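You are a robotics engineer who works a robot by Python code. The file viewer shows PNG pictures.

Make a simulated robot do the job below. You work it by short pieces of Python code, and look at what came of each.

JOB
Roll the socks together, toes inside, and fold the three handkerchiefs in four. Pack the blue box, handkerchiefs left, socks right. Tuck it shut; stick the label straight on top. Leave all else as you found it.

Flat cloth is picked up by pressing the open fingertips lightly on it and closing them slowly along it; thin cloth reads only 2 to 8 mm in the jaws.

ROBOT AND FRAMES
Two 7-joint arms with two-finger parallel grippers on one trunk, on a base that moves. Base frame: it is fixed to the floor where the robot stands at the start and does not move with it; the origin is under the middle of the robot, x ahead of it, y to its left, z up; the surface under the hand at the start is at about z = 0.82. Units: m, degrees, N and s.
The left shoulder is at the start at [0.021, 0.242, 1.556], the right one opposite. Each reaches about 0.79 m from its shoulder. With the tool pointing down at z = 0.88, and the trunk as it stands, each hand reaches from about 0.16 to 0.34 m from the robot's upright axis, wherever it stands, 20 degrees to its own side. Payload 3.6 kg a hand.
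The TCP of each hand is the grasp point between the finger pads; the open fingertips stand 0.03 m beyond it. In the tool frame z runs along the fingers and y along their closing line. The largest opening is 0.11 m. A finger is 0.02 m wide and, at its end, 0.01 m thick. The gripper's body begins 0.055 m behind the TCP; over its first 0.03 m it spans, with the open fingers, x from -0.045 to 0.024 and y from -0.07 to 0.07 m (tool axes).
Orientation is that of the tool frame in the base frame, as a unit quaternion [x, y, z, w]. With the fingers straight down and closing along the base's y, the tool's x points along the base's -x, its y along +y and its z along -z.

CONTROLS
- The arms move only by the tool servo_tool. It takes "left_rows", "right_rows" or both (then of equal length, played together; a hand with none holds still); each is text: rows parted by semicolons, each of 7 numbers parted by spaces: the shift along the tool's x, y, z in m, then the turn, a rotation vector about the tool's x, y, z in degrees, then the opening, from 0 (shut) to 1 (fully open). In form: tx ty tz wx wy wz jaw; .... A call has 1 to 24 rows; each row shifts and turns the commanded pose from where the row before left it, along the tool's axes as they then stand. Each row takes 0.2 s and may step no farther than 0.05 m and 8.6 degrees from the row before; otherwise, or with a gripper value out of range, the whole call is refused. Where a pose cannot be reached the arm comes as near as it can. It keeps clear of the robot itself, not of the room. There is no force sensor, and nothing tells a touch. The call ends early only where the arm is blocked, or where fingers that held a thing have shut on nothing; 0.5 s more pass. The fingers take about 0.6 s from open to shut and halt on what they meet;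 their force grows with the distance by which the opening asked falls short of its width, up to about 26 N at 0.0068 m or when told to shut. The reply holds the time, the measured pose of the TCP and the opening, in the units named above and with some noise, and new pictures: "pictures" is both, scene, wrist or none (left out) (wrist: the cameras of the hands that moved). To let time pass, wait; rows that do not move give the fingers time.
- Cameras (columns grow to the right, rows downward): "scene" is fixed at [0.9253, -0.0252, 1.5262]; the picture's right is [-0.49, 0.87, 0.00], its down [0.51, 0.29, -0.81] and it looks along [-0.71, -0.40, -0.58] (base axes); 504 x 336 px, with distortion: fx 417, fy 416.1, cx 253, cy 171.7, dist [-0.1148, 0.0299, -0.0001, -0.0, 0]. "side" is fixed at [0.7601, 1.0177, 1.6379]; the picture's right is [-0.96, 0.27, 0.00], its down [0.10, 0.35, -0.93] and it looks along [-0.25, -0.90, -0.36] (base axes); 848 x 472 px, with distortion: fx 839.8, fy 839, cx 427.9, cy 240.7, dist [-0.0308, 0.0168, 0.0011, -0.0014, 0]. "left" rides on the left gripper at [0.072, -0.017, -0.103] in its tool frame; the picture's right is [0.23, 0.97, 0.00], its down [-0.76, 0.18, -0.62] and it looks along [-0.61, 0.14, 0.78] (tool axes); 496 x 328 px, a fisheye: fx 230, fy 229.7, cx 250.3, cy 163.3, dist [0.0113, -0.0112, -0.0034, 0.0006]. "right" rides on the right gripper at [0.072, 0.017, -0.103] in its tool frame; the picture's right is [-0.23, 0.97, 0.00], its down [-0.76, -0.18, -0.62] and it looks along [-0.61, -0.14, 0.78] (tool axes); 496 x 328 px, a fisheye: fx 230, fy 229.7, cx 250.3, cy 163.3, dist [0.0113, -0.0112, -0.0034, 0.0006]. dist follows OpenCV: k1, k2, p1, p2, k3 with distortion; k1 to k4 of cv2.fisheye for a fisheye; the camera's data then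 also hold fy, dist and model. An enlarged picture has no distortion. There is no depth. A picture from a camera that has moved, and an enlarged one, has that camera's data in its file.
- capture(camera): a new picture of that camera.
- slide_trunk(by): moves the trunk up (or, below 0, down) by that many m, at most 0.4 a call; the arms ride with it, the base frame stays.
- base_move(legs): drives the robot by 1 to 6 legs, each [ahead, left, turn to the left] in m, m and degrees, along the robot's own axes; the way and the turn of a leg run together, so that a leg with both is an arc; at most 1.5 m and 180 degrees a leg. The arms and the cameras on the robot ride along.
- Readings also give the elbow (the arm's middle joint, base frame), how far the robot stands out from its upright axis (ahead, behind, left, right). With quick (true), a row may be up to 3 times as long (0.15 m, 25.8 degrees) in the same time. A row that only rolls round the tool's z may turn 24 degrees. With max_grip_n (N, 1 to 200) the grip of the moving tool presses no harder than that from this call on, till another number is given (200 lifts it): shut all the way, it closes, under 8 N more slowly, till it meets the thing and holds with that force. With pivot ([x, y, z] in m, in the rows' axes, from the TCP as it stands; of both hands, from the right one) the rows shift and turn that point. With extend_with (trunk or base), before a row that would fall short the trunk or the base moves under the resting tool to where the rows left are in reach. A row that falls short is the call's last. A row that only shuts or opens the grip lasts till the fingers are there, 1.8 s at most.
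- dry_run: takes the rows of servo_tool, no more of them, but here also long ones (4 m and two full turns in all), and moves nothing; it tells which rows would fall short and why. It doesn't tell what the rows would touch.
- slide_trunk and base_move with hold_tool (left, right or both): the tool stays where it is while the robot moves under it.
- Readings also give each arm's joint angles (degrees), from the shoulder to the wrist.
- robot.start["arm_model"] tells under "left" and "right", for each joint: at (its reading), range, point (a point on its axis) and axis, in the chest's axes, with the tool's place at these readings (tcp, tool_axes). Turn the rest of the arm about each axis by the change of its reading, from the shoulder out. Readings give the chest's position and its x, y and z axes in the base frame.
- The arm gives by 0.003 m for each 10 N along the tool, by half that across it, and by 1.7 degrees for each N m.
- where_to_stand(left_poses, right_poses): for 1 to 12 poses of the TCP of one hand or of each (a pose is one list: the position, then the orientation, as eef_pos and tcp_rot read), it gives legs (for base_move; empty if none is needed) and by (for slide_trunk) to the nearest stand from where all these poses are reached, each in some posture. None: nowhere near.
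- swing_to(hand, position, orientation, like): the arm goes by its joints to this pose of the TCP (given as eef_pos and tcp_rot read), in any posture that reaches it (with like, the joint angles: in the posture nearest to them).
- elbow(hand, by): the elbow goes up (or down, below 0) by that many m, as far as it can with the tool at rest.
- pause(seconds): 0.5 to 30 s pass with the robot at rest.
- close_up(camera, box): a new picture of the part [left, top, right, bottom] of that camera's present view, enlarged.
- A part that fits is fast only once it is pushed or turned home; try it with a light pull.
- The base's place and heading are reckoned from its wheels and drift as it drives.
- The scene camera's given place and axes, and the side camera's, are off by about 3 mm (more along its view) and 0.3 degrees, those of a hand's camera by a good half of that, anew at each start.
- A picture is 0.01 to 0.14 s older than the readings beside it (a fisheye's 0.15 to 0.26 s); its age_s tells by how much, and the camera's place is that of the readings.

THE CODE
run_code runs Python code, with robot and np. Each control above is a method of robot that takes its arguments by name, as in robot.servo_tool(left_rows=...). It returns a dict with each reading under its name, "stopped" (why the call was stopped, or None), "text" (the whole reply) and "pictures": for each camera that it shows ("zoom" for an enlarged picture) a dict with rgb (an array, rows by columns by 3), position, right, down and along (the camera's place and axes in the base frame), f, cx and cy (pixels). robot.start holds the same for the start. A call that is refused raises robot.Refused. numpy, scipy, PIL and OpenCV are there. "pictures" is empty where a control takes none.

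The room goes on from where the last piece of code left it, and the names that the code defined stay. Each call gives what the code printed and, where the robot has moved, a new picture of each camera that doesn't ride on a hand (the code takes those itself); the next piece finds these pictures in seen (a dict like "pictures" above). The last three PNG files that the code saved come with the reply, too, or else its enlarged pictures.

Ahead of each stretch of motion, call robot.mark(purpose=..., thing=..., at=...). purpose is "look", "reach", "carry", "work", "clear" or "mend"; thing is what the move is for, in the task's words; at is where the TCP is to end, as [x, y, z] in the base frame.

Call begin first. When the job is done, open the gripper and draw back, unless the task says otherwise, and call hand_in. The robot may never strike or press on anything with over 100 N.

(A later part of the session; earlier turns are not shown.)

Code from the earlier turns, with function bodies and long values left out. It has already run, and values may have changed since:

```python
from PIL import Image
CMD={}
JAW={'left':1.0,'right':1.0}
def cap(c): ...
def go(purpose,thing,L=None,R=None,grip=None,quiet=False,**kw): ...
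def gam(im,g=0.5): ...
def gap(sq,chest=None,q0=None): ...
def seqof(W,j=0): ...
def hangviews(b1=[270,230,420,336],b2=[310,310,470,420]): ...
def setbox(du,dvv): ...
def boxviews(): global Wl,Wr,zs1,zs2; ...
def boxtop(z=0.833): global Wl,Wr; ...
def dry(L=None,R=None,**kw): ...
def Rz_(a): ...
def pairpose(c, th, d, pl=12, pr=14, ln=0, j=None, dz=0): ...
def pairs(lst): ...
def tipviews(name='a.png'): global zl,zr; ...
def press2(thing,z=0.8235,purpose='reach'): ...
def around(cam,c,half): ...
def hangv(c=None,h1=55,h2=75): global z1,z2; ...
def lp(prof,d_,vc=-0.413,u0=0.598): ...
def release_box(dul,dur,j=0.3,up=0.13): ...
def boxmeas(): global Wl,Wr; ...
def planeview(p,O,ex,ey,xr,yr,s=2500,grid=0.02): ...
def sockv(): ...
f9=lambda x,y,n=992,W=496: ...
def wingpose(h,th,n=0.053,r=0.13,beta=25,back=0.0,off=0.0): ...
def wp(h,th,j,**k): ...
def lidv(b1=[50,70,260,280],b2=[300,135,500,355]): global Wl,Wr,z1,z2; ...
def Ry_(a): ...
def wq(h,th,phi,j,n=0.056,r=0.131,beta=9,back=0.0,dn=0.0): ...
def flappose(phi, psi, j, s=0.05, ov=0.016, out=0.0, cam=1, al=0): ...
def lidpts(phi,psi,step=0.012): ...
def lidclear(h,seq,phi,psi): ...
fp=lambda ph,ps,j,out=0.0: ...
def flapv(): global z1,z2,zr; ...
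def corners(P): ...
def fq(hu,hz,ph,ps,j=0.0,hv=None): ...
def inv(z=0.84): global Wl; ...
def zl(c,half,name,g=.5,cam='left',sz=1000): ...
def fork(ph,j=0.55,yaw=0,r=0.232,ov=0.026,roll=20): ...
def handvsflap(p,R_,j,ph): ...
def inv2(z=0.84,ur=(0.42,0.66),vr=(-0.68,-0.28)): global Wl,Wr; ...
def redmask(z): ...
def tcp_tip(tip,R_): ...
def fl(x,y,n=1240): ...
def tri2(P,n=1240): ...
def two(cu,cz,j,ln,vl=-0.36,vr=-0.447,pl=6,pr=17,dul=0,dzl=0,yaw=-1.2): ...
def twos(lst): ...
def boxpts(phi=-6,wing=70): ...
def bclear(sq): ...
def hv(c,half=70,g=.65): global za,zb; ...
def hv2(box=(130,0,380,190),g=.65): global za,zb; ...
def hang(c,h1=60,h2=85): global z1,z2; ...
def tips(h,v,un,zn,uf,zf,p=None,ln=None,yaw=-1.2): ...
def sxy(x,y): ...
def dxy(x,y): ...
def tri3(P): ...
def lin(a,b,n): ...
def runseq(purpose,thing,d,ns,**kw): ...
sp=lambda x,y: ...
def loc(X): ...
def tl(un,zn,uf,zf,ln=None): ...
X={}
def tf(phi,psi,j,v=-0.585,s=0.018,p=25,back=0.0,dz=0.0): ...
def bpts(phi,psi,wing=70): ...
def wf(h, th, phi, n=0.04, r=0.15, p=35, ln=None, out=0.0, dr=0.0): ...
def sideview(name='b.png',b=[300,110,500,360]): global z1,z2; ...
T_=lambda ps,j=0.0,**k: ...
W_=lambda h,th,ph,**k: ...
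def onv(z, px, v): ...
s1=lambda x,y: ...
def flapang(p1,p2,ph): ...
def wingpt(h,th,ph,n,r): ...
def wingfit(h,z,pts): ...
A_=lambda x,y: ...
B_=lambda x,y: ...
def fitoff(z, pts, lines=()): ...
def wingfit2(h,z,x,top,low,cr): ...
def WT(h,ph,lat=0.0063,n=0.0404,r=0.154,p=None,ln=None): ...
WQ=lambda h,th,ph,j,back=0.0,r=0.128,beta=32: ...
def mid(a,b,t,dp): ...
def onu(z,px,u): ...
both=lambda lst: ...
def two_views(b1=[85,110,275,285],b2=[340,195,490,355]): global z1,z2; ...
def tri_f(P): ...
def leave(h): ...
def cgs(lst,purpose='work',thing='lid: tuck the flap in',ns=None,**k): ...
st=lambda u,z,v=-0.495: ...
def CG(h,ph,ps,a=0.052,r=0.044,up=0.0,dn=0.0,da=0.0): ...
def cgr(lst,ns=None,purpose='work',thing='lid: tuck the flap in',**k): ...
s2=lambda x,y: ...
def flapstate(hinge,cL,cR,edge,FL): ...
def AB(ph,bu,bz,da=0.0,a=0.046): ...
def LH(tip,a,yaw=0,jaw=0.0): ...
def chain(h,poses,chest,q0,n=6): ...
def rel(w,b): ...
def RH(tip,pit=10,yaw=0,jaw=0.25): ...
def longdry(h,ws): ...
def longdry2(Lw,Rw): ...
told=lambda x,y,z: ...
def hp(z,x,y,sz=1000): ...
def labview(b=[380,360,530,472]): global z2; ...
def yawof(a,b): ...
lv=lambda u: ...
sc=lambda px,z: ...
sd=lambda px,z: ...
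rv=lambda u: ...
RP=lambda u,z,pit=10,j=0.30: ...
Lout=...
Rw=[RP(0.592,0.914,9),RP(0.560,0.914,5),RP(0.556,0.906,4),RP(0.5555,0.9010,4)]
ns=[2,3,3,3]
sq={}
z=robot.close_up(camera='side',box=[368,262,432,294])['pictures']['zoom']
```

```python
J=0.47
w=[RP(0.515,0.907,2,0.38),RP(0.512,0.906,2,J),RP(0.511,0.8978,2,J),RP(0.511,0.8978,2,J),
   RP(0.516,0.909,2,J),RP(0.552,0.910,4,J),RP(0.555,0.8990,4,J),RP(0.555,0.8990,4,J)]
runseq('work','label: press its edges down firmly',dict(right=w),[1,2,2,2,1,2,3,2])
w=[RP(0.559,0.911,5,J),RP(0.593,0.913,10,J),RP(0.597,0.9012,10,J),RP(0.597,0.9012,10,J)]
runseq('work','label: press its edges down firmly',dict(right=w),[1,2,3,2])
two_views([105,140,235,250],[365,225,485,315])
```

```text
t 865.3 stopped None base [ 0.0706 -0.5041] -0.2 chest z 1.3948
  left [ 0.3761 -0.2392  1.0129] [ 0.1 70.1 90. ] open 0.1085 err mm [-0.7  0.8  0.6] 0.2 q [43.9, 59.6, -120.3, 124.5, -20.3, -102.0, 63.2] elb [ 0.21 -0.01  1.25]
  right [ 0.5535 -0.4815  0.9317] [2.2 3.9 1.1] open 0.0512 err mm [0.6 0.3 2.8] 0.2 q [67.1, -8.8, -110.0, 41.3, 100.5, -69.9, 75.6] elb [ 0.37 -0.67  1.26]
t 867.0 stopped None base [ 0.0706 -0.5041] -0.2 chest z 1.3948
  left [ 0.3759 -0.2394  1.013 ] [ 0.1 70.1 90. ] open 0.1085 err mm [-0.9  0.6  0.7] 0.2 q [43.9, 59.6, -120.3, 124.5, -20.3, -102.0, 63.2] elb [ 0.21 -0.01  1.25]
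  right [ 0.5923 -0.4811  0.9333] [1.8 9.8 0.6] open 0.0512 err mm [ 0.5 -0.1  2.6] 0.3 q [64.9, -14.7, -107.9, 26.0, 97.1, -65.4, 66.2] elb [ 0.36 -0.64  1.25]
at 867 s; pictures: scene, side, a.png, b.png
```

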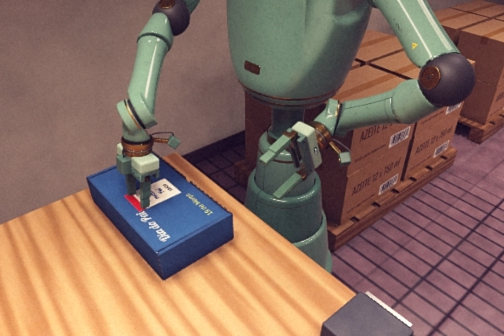

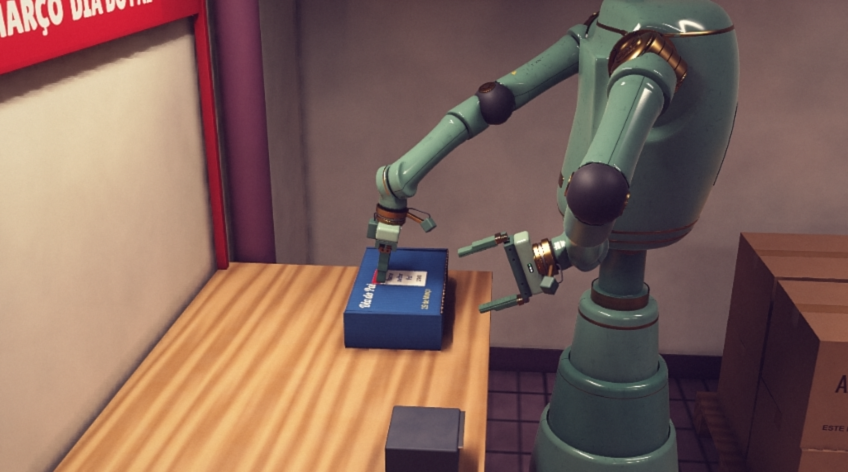

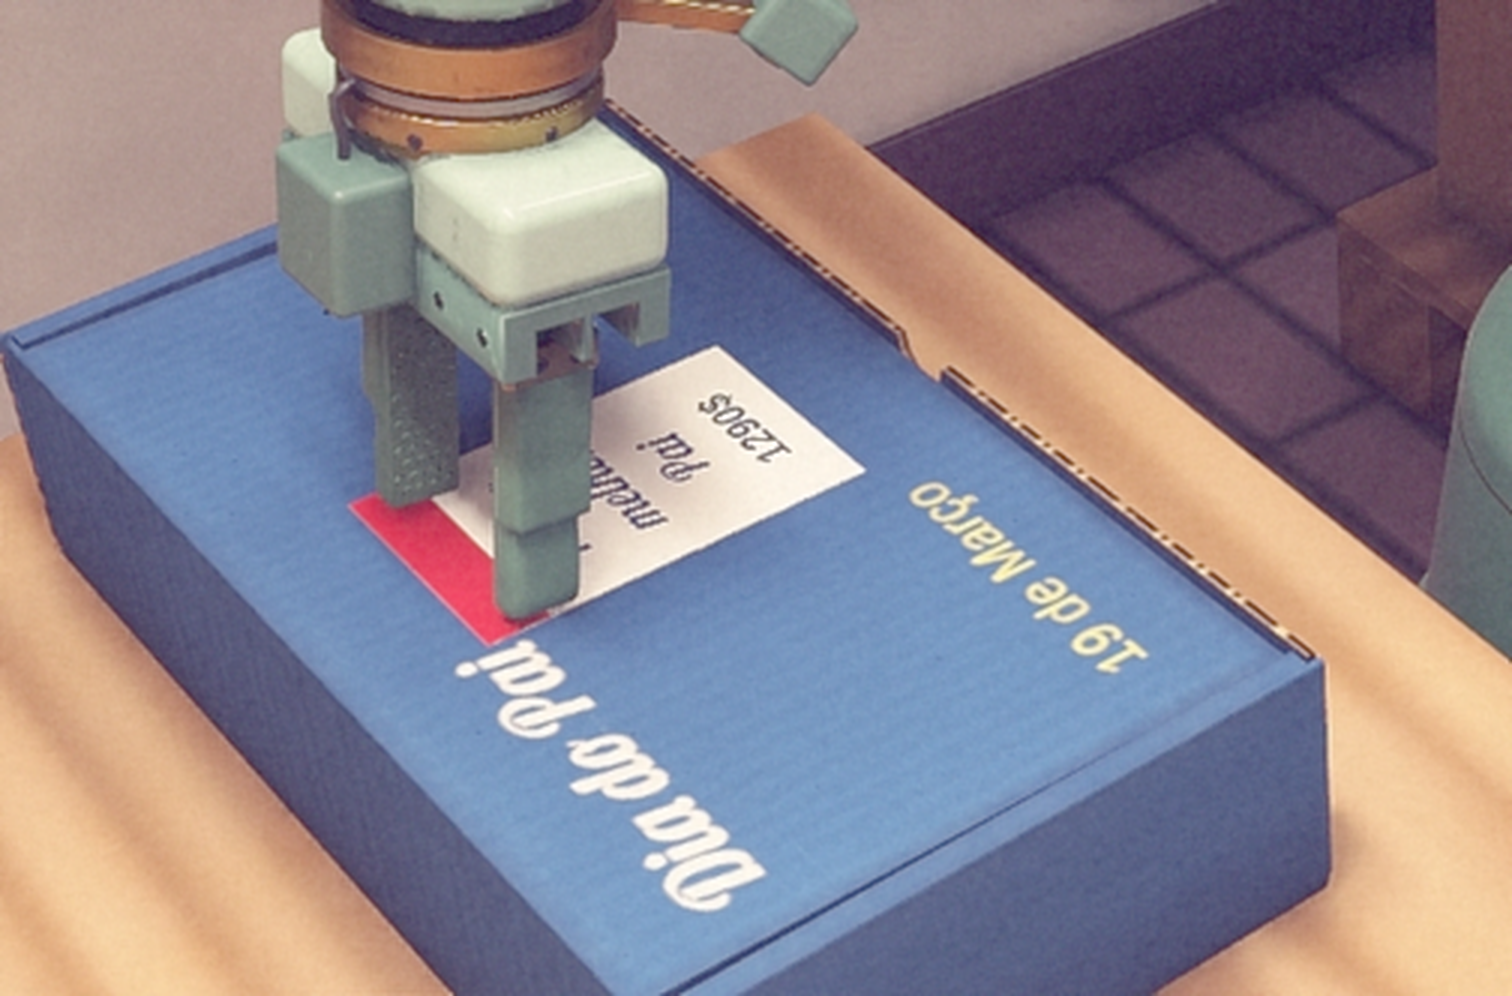

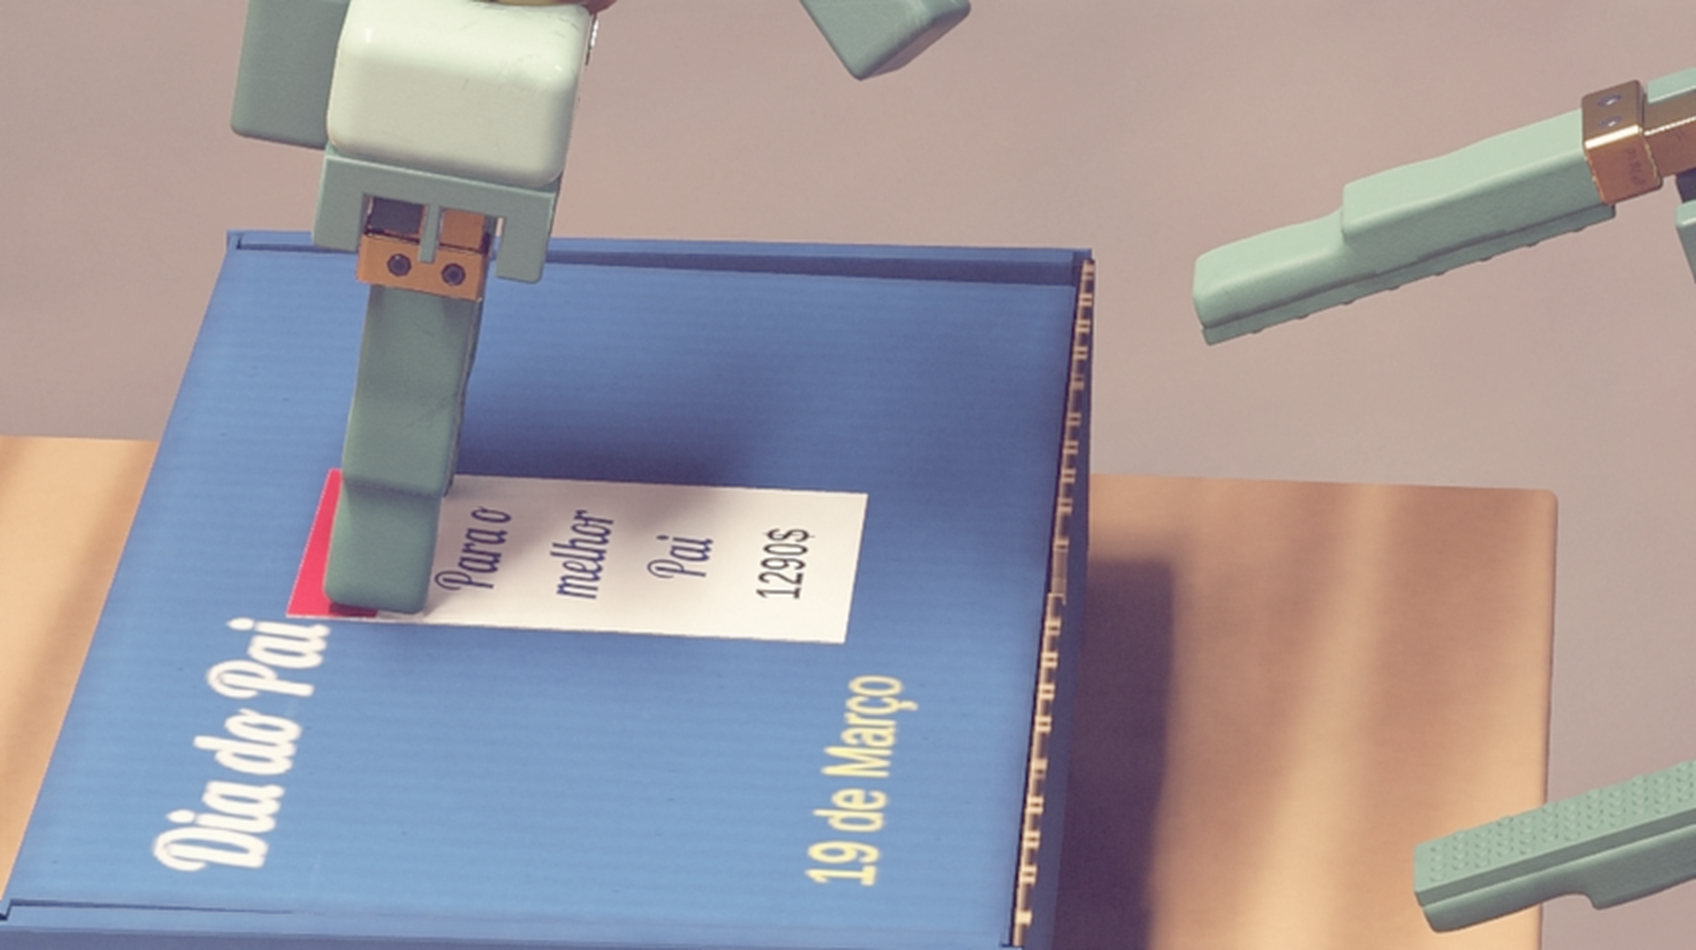

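```python
go('clear','blue box: draw back from the labelled lid',R=[RP(0.592,0.935,10,0.5),RH((0.53,-0.57,1.01),10,1,0.85),RH((0.43,-0.68,1.05),10,1,1.0)])
two_views([80,140,245,290],[335,235,465,360])
zr=zl((0.555,-0.483,0.903),110,'c.png',g=.7,cam='right',sz=1100)
```

```text
t 869.3 stopped None base [ 0.0707 -0.504 ] -0.1 chest z 1.3942
  left [ 0.3766 -0.2389  1.0128] [ 0.1 70.  90.1] open 0.1085 err mm [-0.2  1.1  0.5] 0.2 q [44.0, 59.7, -120.4, 124.6, -20.3, -102.0, 63.1] elb [ 0.21 -0.01  1.25]
  right [ 0.4249 -0.679   1.0794] [ 0.1 10.3 -0.7] open 0.1082 err mm [ 0.1  1.1 -0.1] 0.4 q [97.0, 40.5, -123.7, 126.3, 84.1, -74.9, 113.4] elb [ 0.35 -0.93  1.4 ]
at 869 s; pictures: scene, side, a.png, b.png, c.png
```

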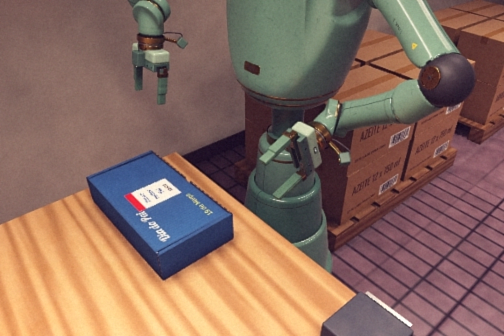

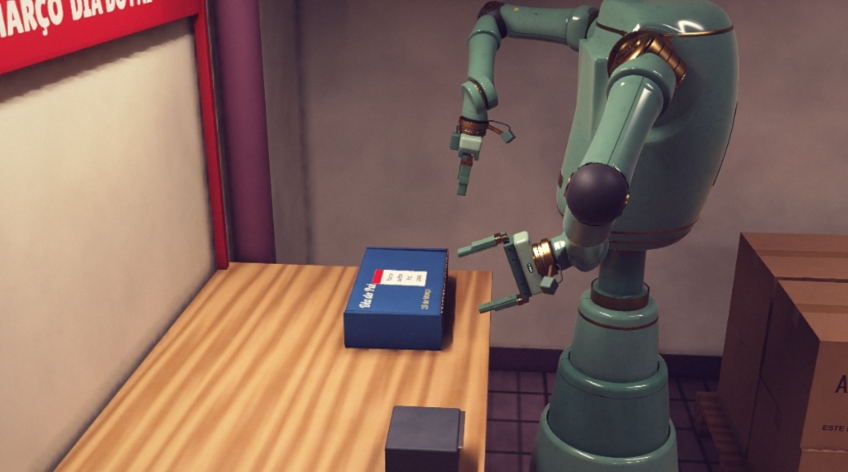

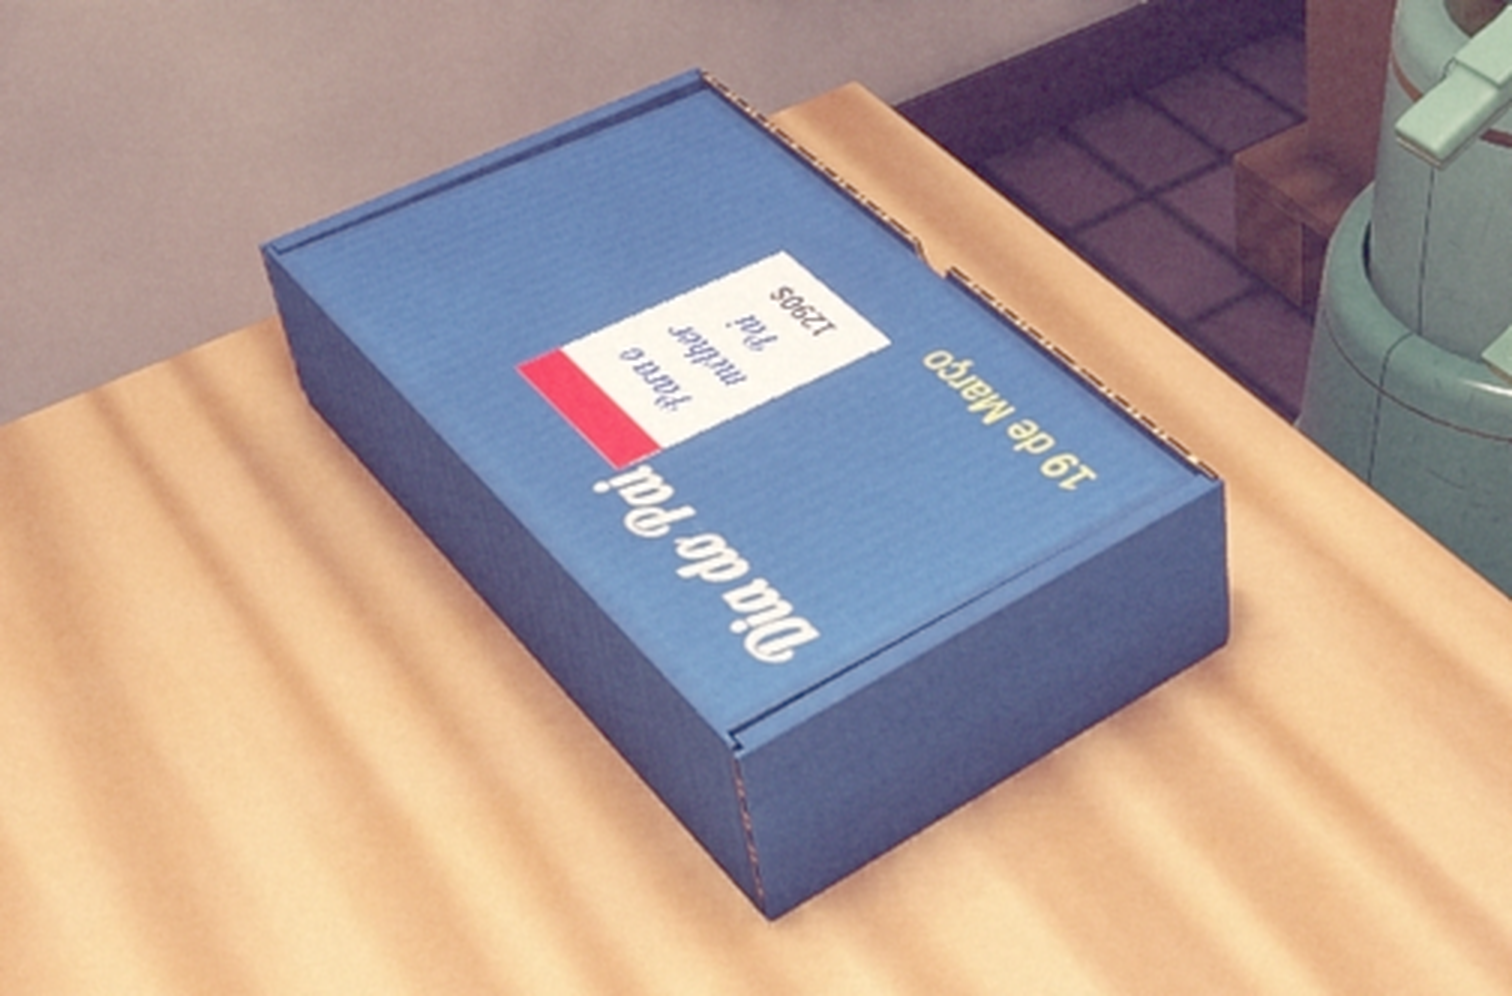

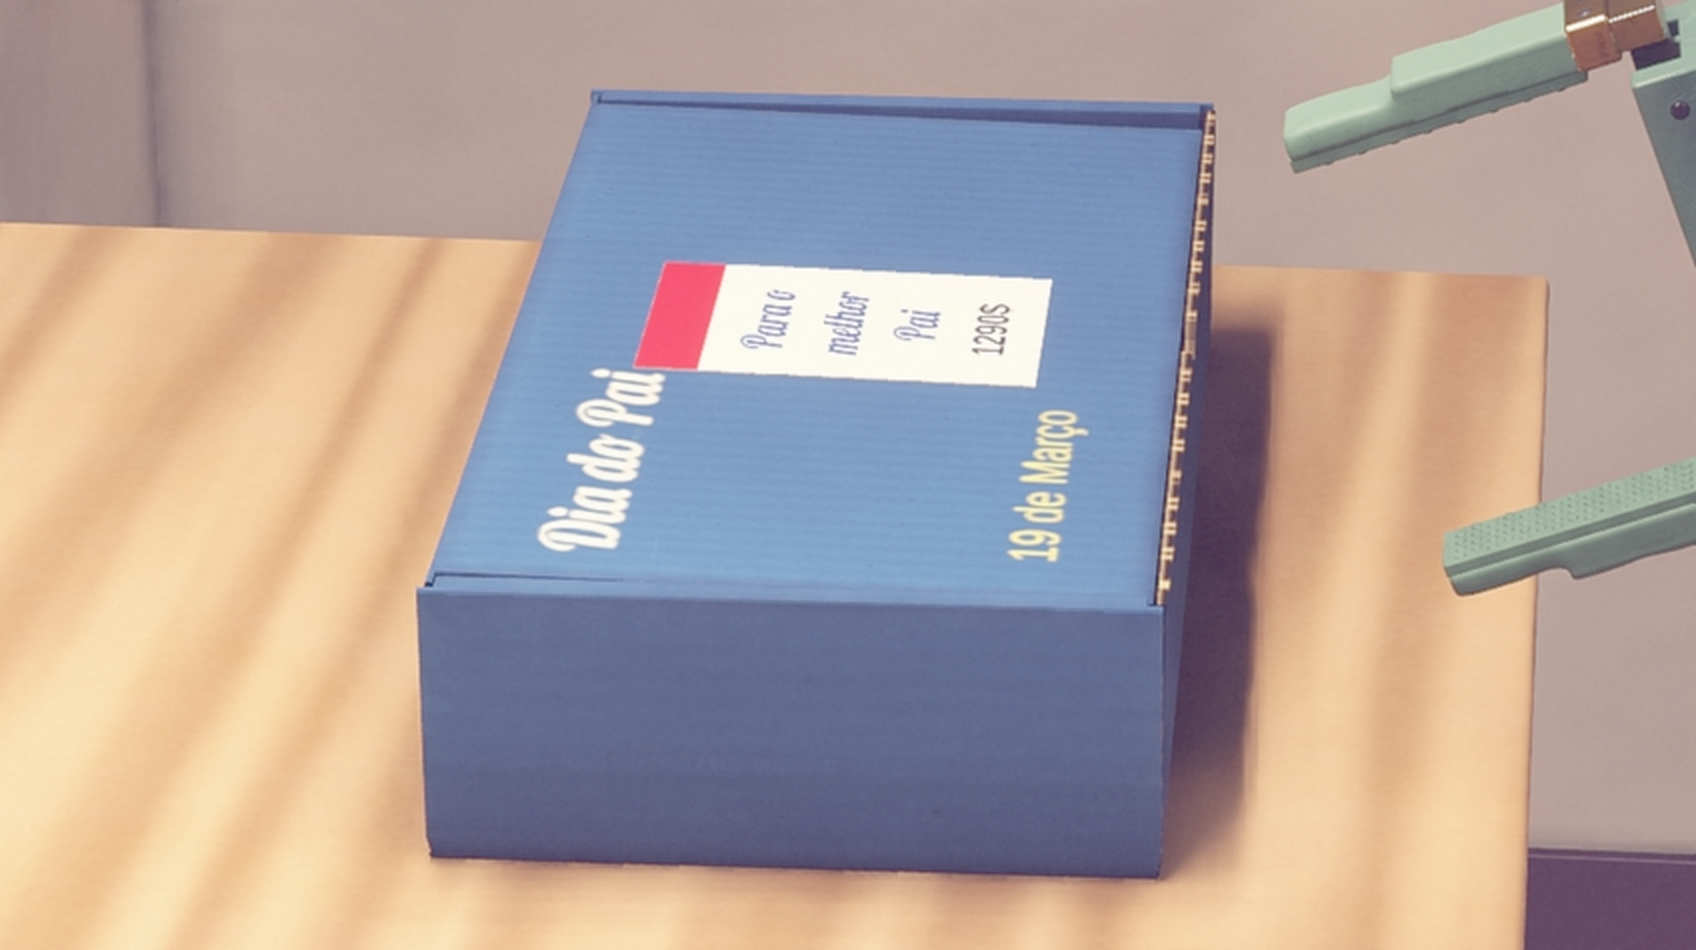

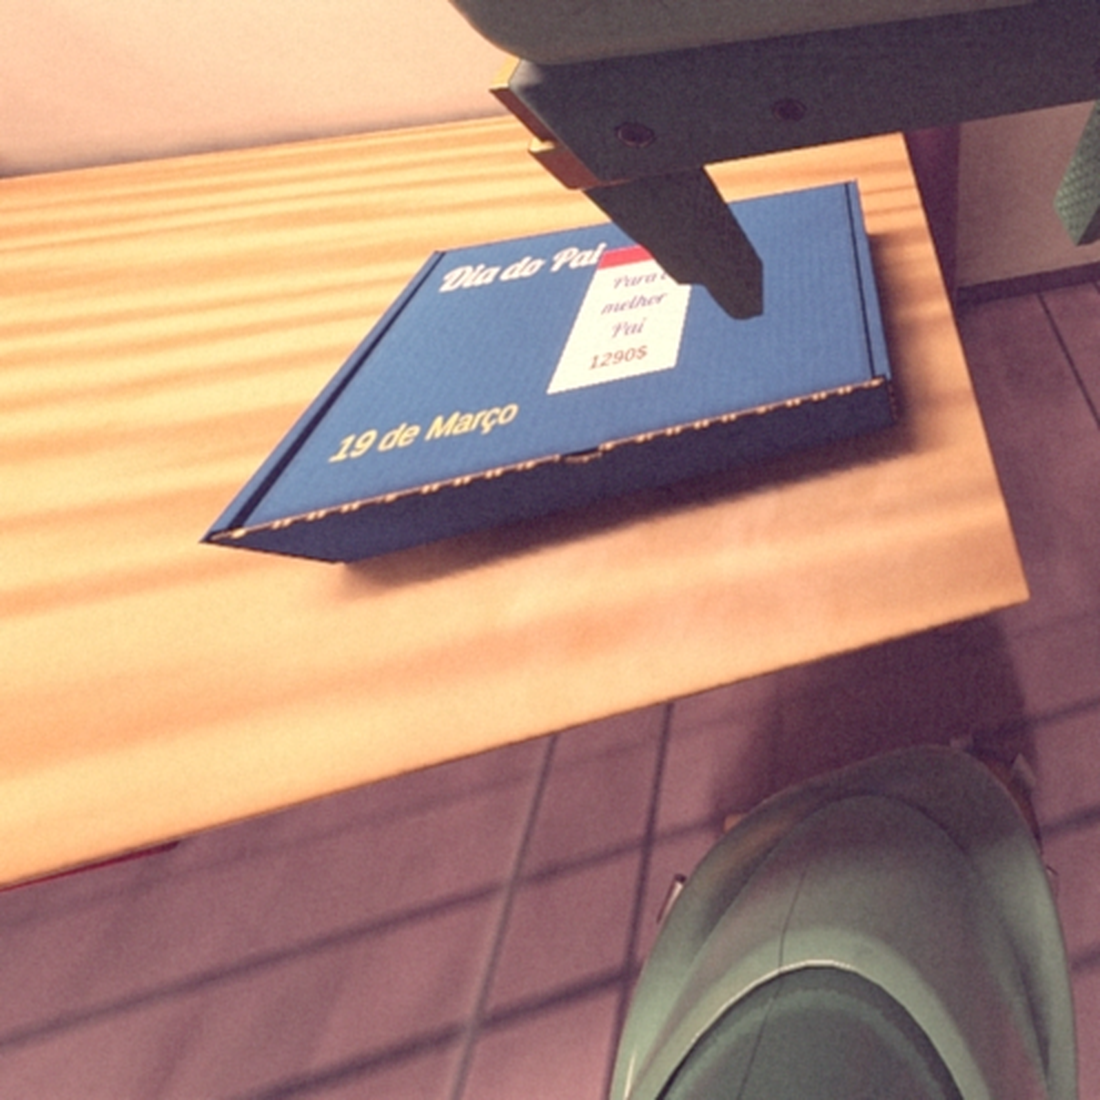

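```python
tri_f(dict(fl=((617,470),(634,366)),fr=((516,368),(665,262)),nl=((891,343),(1036,387)),nr=((782,251),(1052,280)),BR=((260,248),(592,91)),FR=((699,69),(1213,104)),BL=((742,758),(417,590)),FL=((1224,483),(1163,612))))
print('label',[round(a,2) for a in (yawof(X['fr'],X['fl'])-90,yawof(X['nr'],X['nl'])-90,yawof(X['nl'],X['fl']),yawof(X['nr'],X['fr']))])
print('box',[round(a,2) for a in (yawof(X['BR'],X['BL'])-90,yawof(X['FR'],X['FL'])-90,yawof(X['FL'],X['BL']),yawof(X['FR'],X['BR']))])
print('centres',sum(X[k] for k in('fl','fr','nl','nr'))/4,sum(X[k] for k in('BR','FR','BL','FL'))/4)
P0=robot.start['pictures'];print(P0.keys())
a=cap('scene')['rgb'];b=cap('side')['rgb']
Image.fromarray(np.hstack([gam(P0['scene']['rgb'],.7),gam(a,.7)])).resize((2016,672),Image.LANCZOS).save('a.png')
if 'side' in P0: Image.fromarray(np.hstack([gam(P0['side']['rgb'],.7),gam(b,.7)])).save('b.png')
```

```text
fl [ 0.6105 -0.4232  0.8985] [0.001, 0.001]
fr [ 0.6117 -0.4994  0.8982] [0.0008, 0.0008]
nl [ 0.4961 -0.4252  0.8951] [0.0007, 0.0007]
nr [ 0.4973 -0.5028  0.8949] [0.0005, 0.0005]
BR [ 0.6534 -0.637   0.8965] [0.0011, 0.0011]
FR [ 0.4572 -0.6396  0.8971] [0.0008, 0.0008]
BL [ 0.6469 -0.2726  0.9005] [0.0007, 0.0007]
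FL [ 0.4515 -0.2788  0.8981] [0.0008, 0.0008]
label [np.float64(0.87), np.float64(0.9), np.float64(1.0), np.float64(1.69)]
box [np.float64(1.02), np.float64(0.91), np.float64(1.81), np.float64(0.77)]
centres [ 0.5539 -0.4627  0.8967] [ 0.5522 -0.457   0.8981]
dict_keys(['scene', 'right', 'left', 'side'])
at 869 s; pictures: b.png
```

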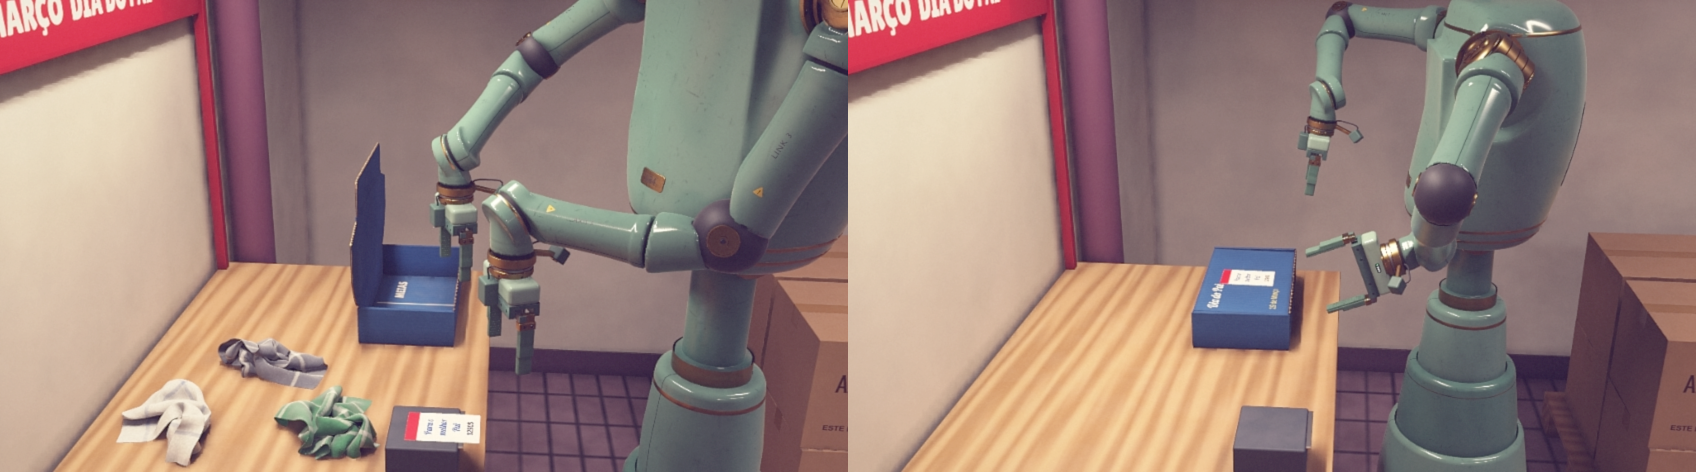

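Request:
hand_in()

```text
Handed in.
```

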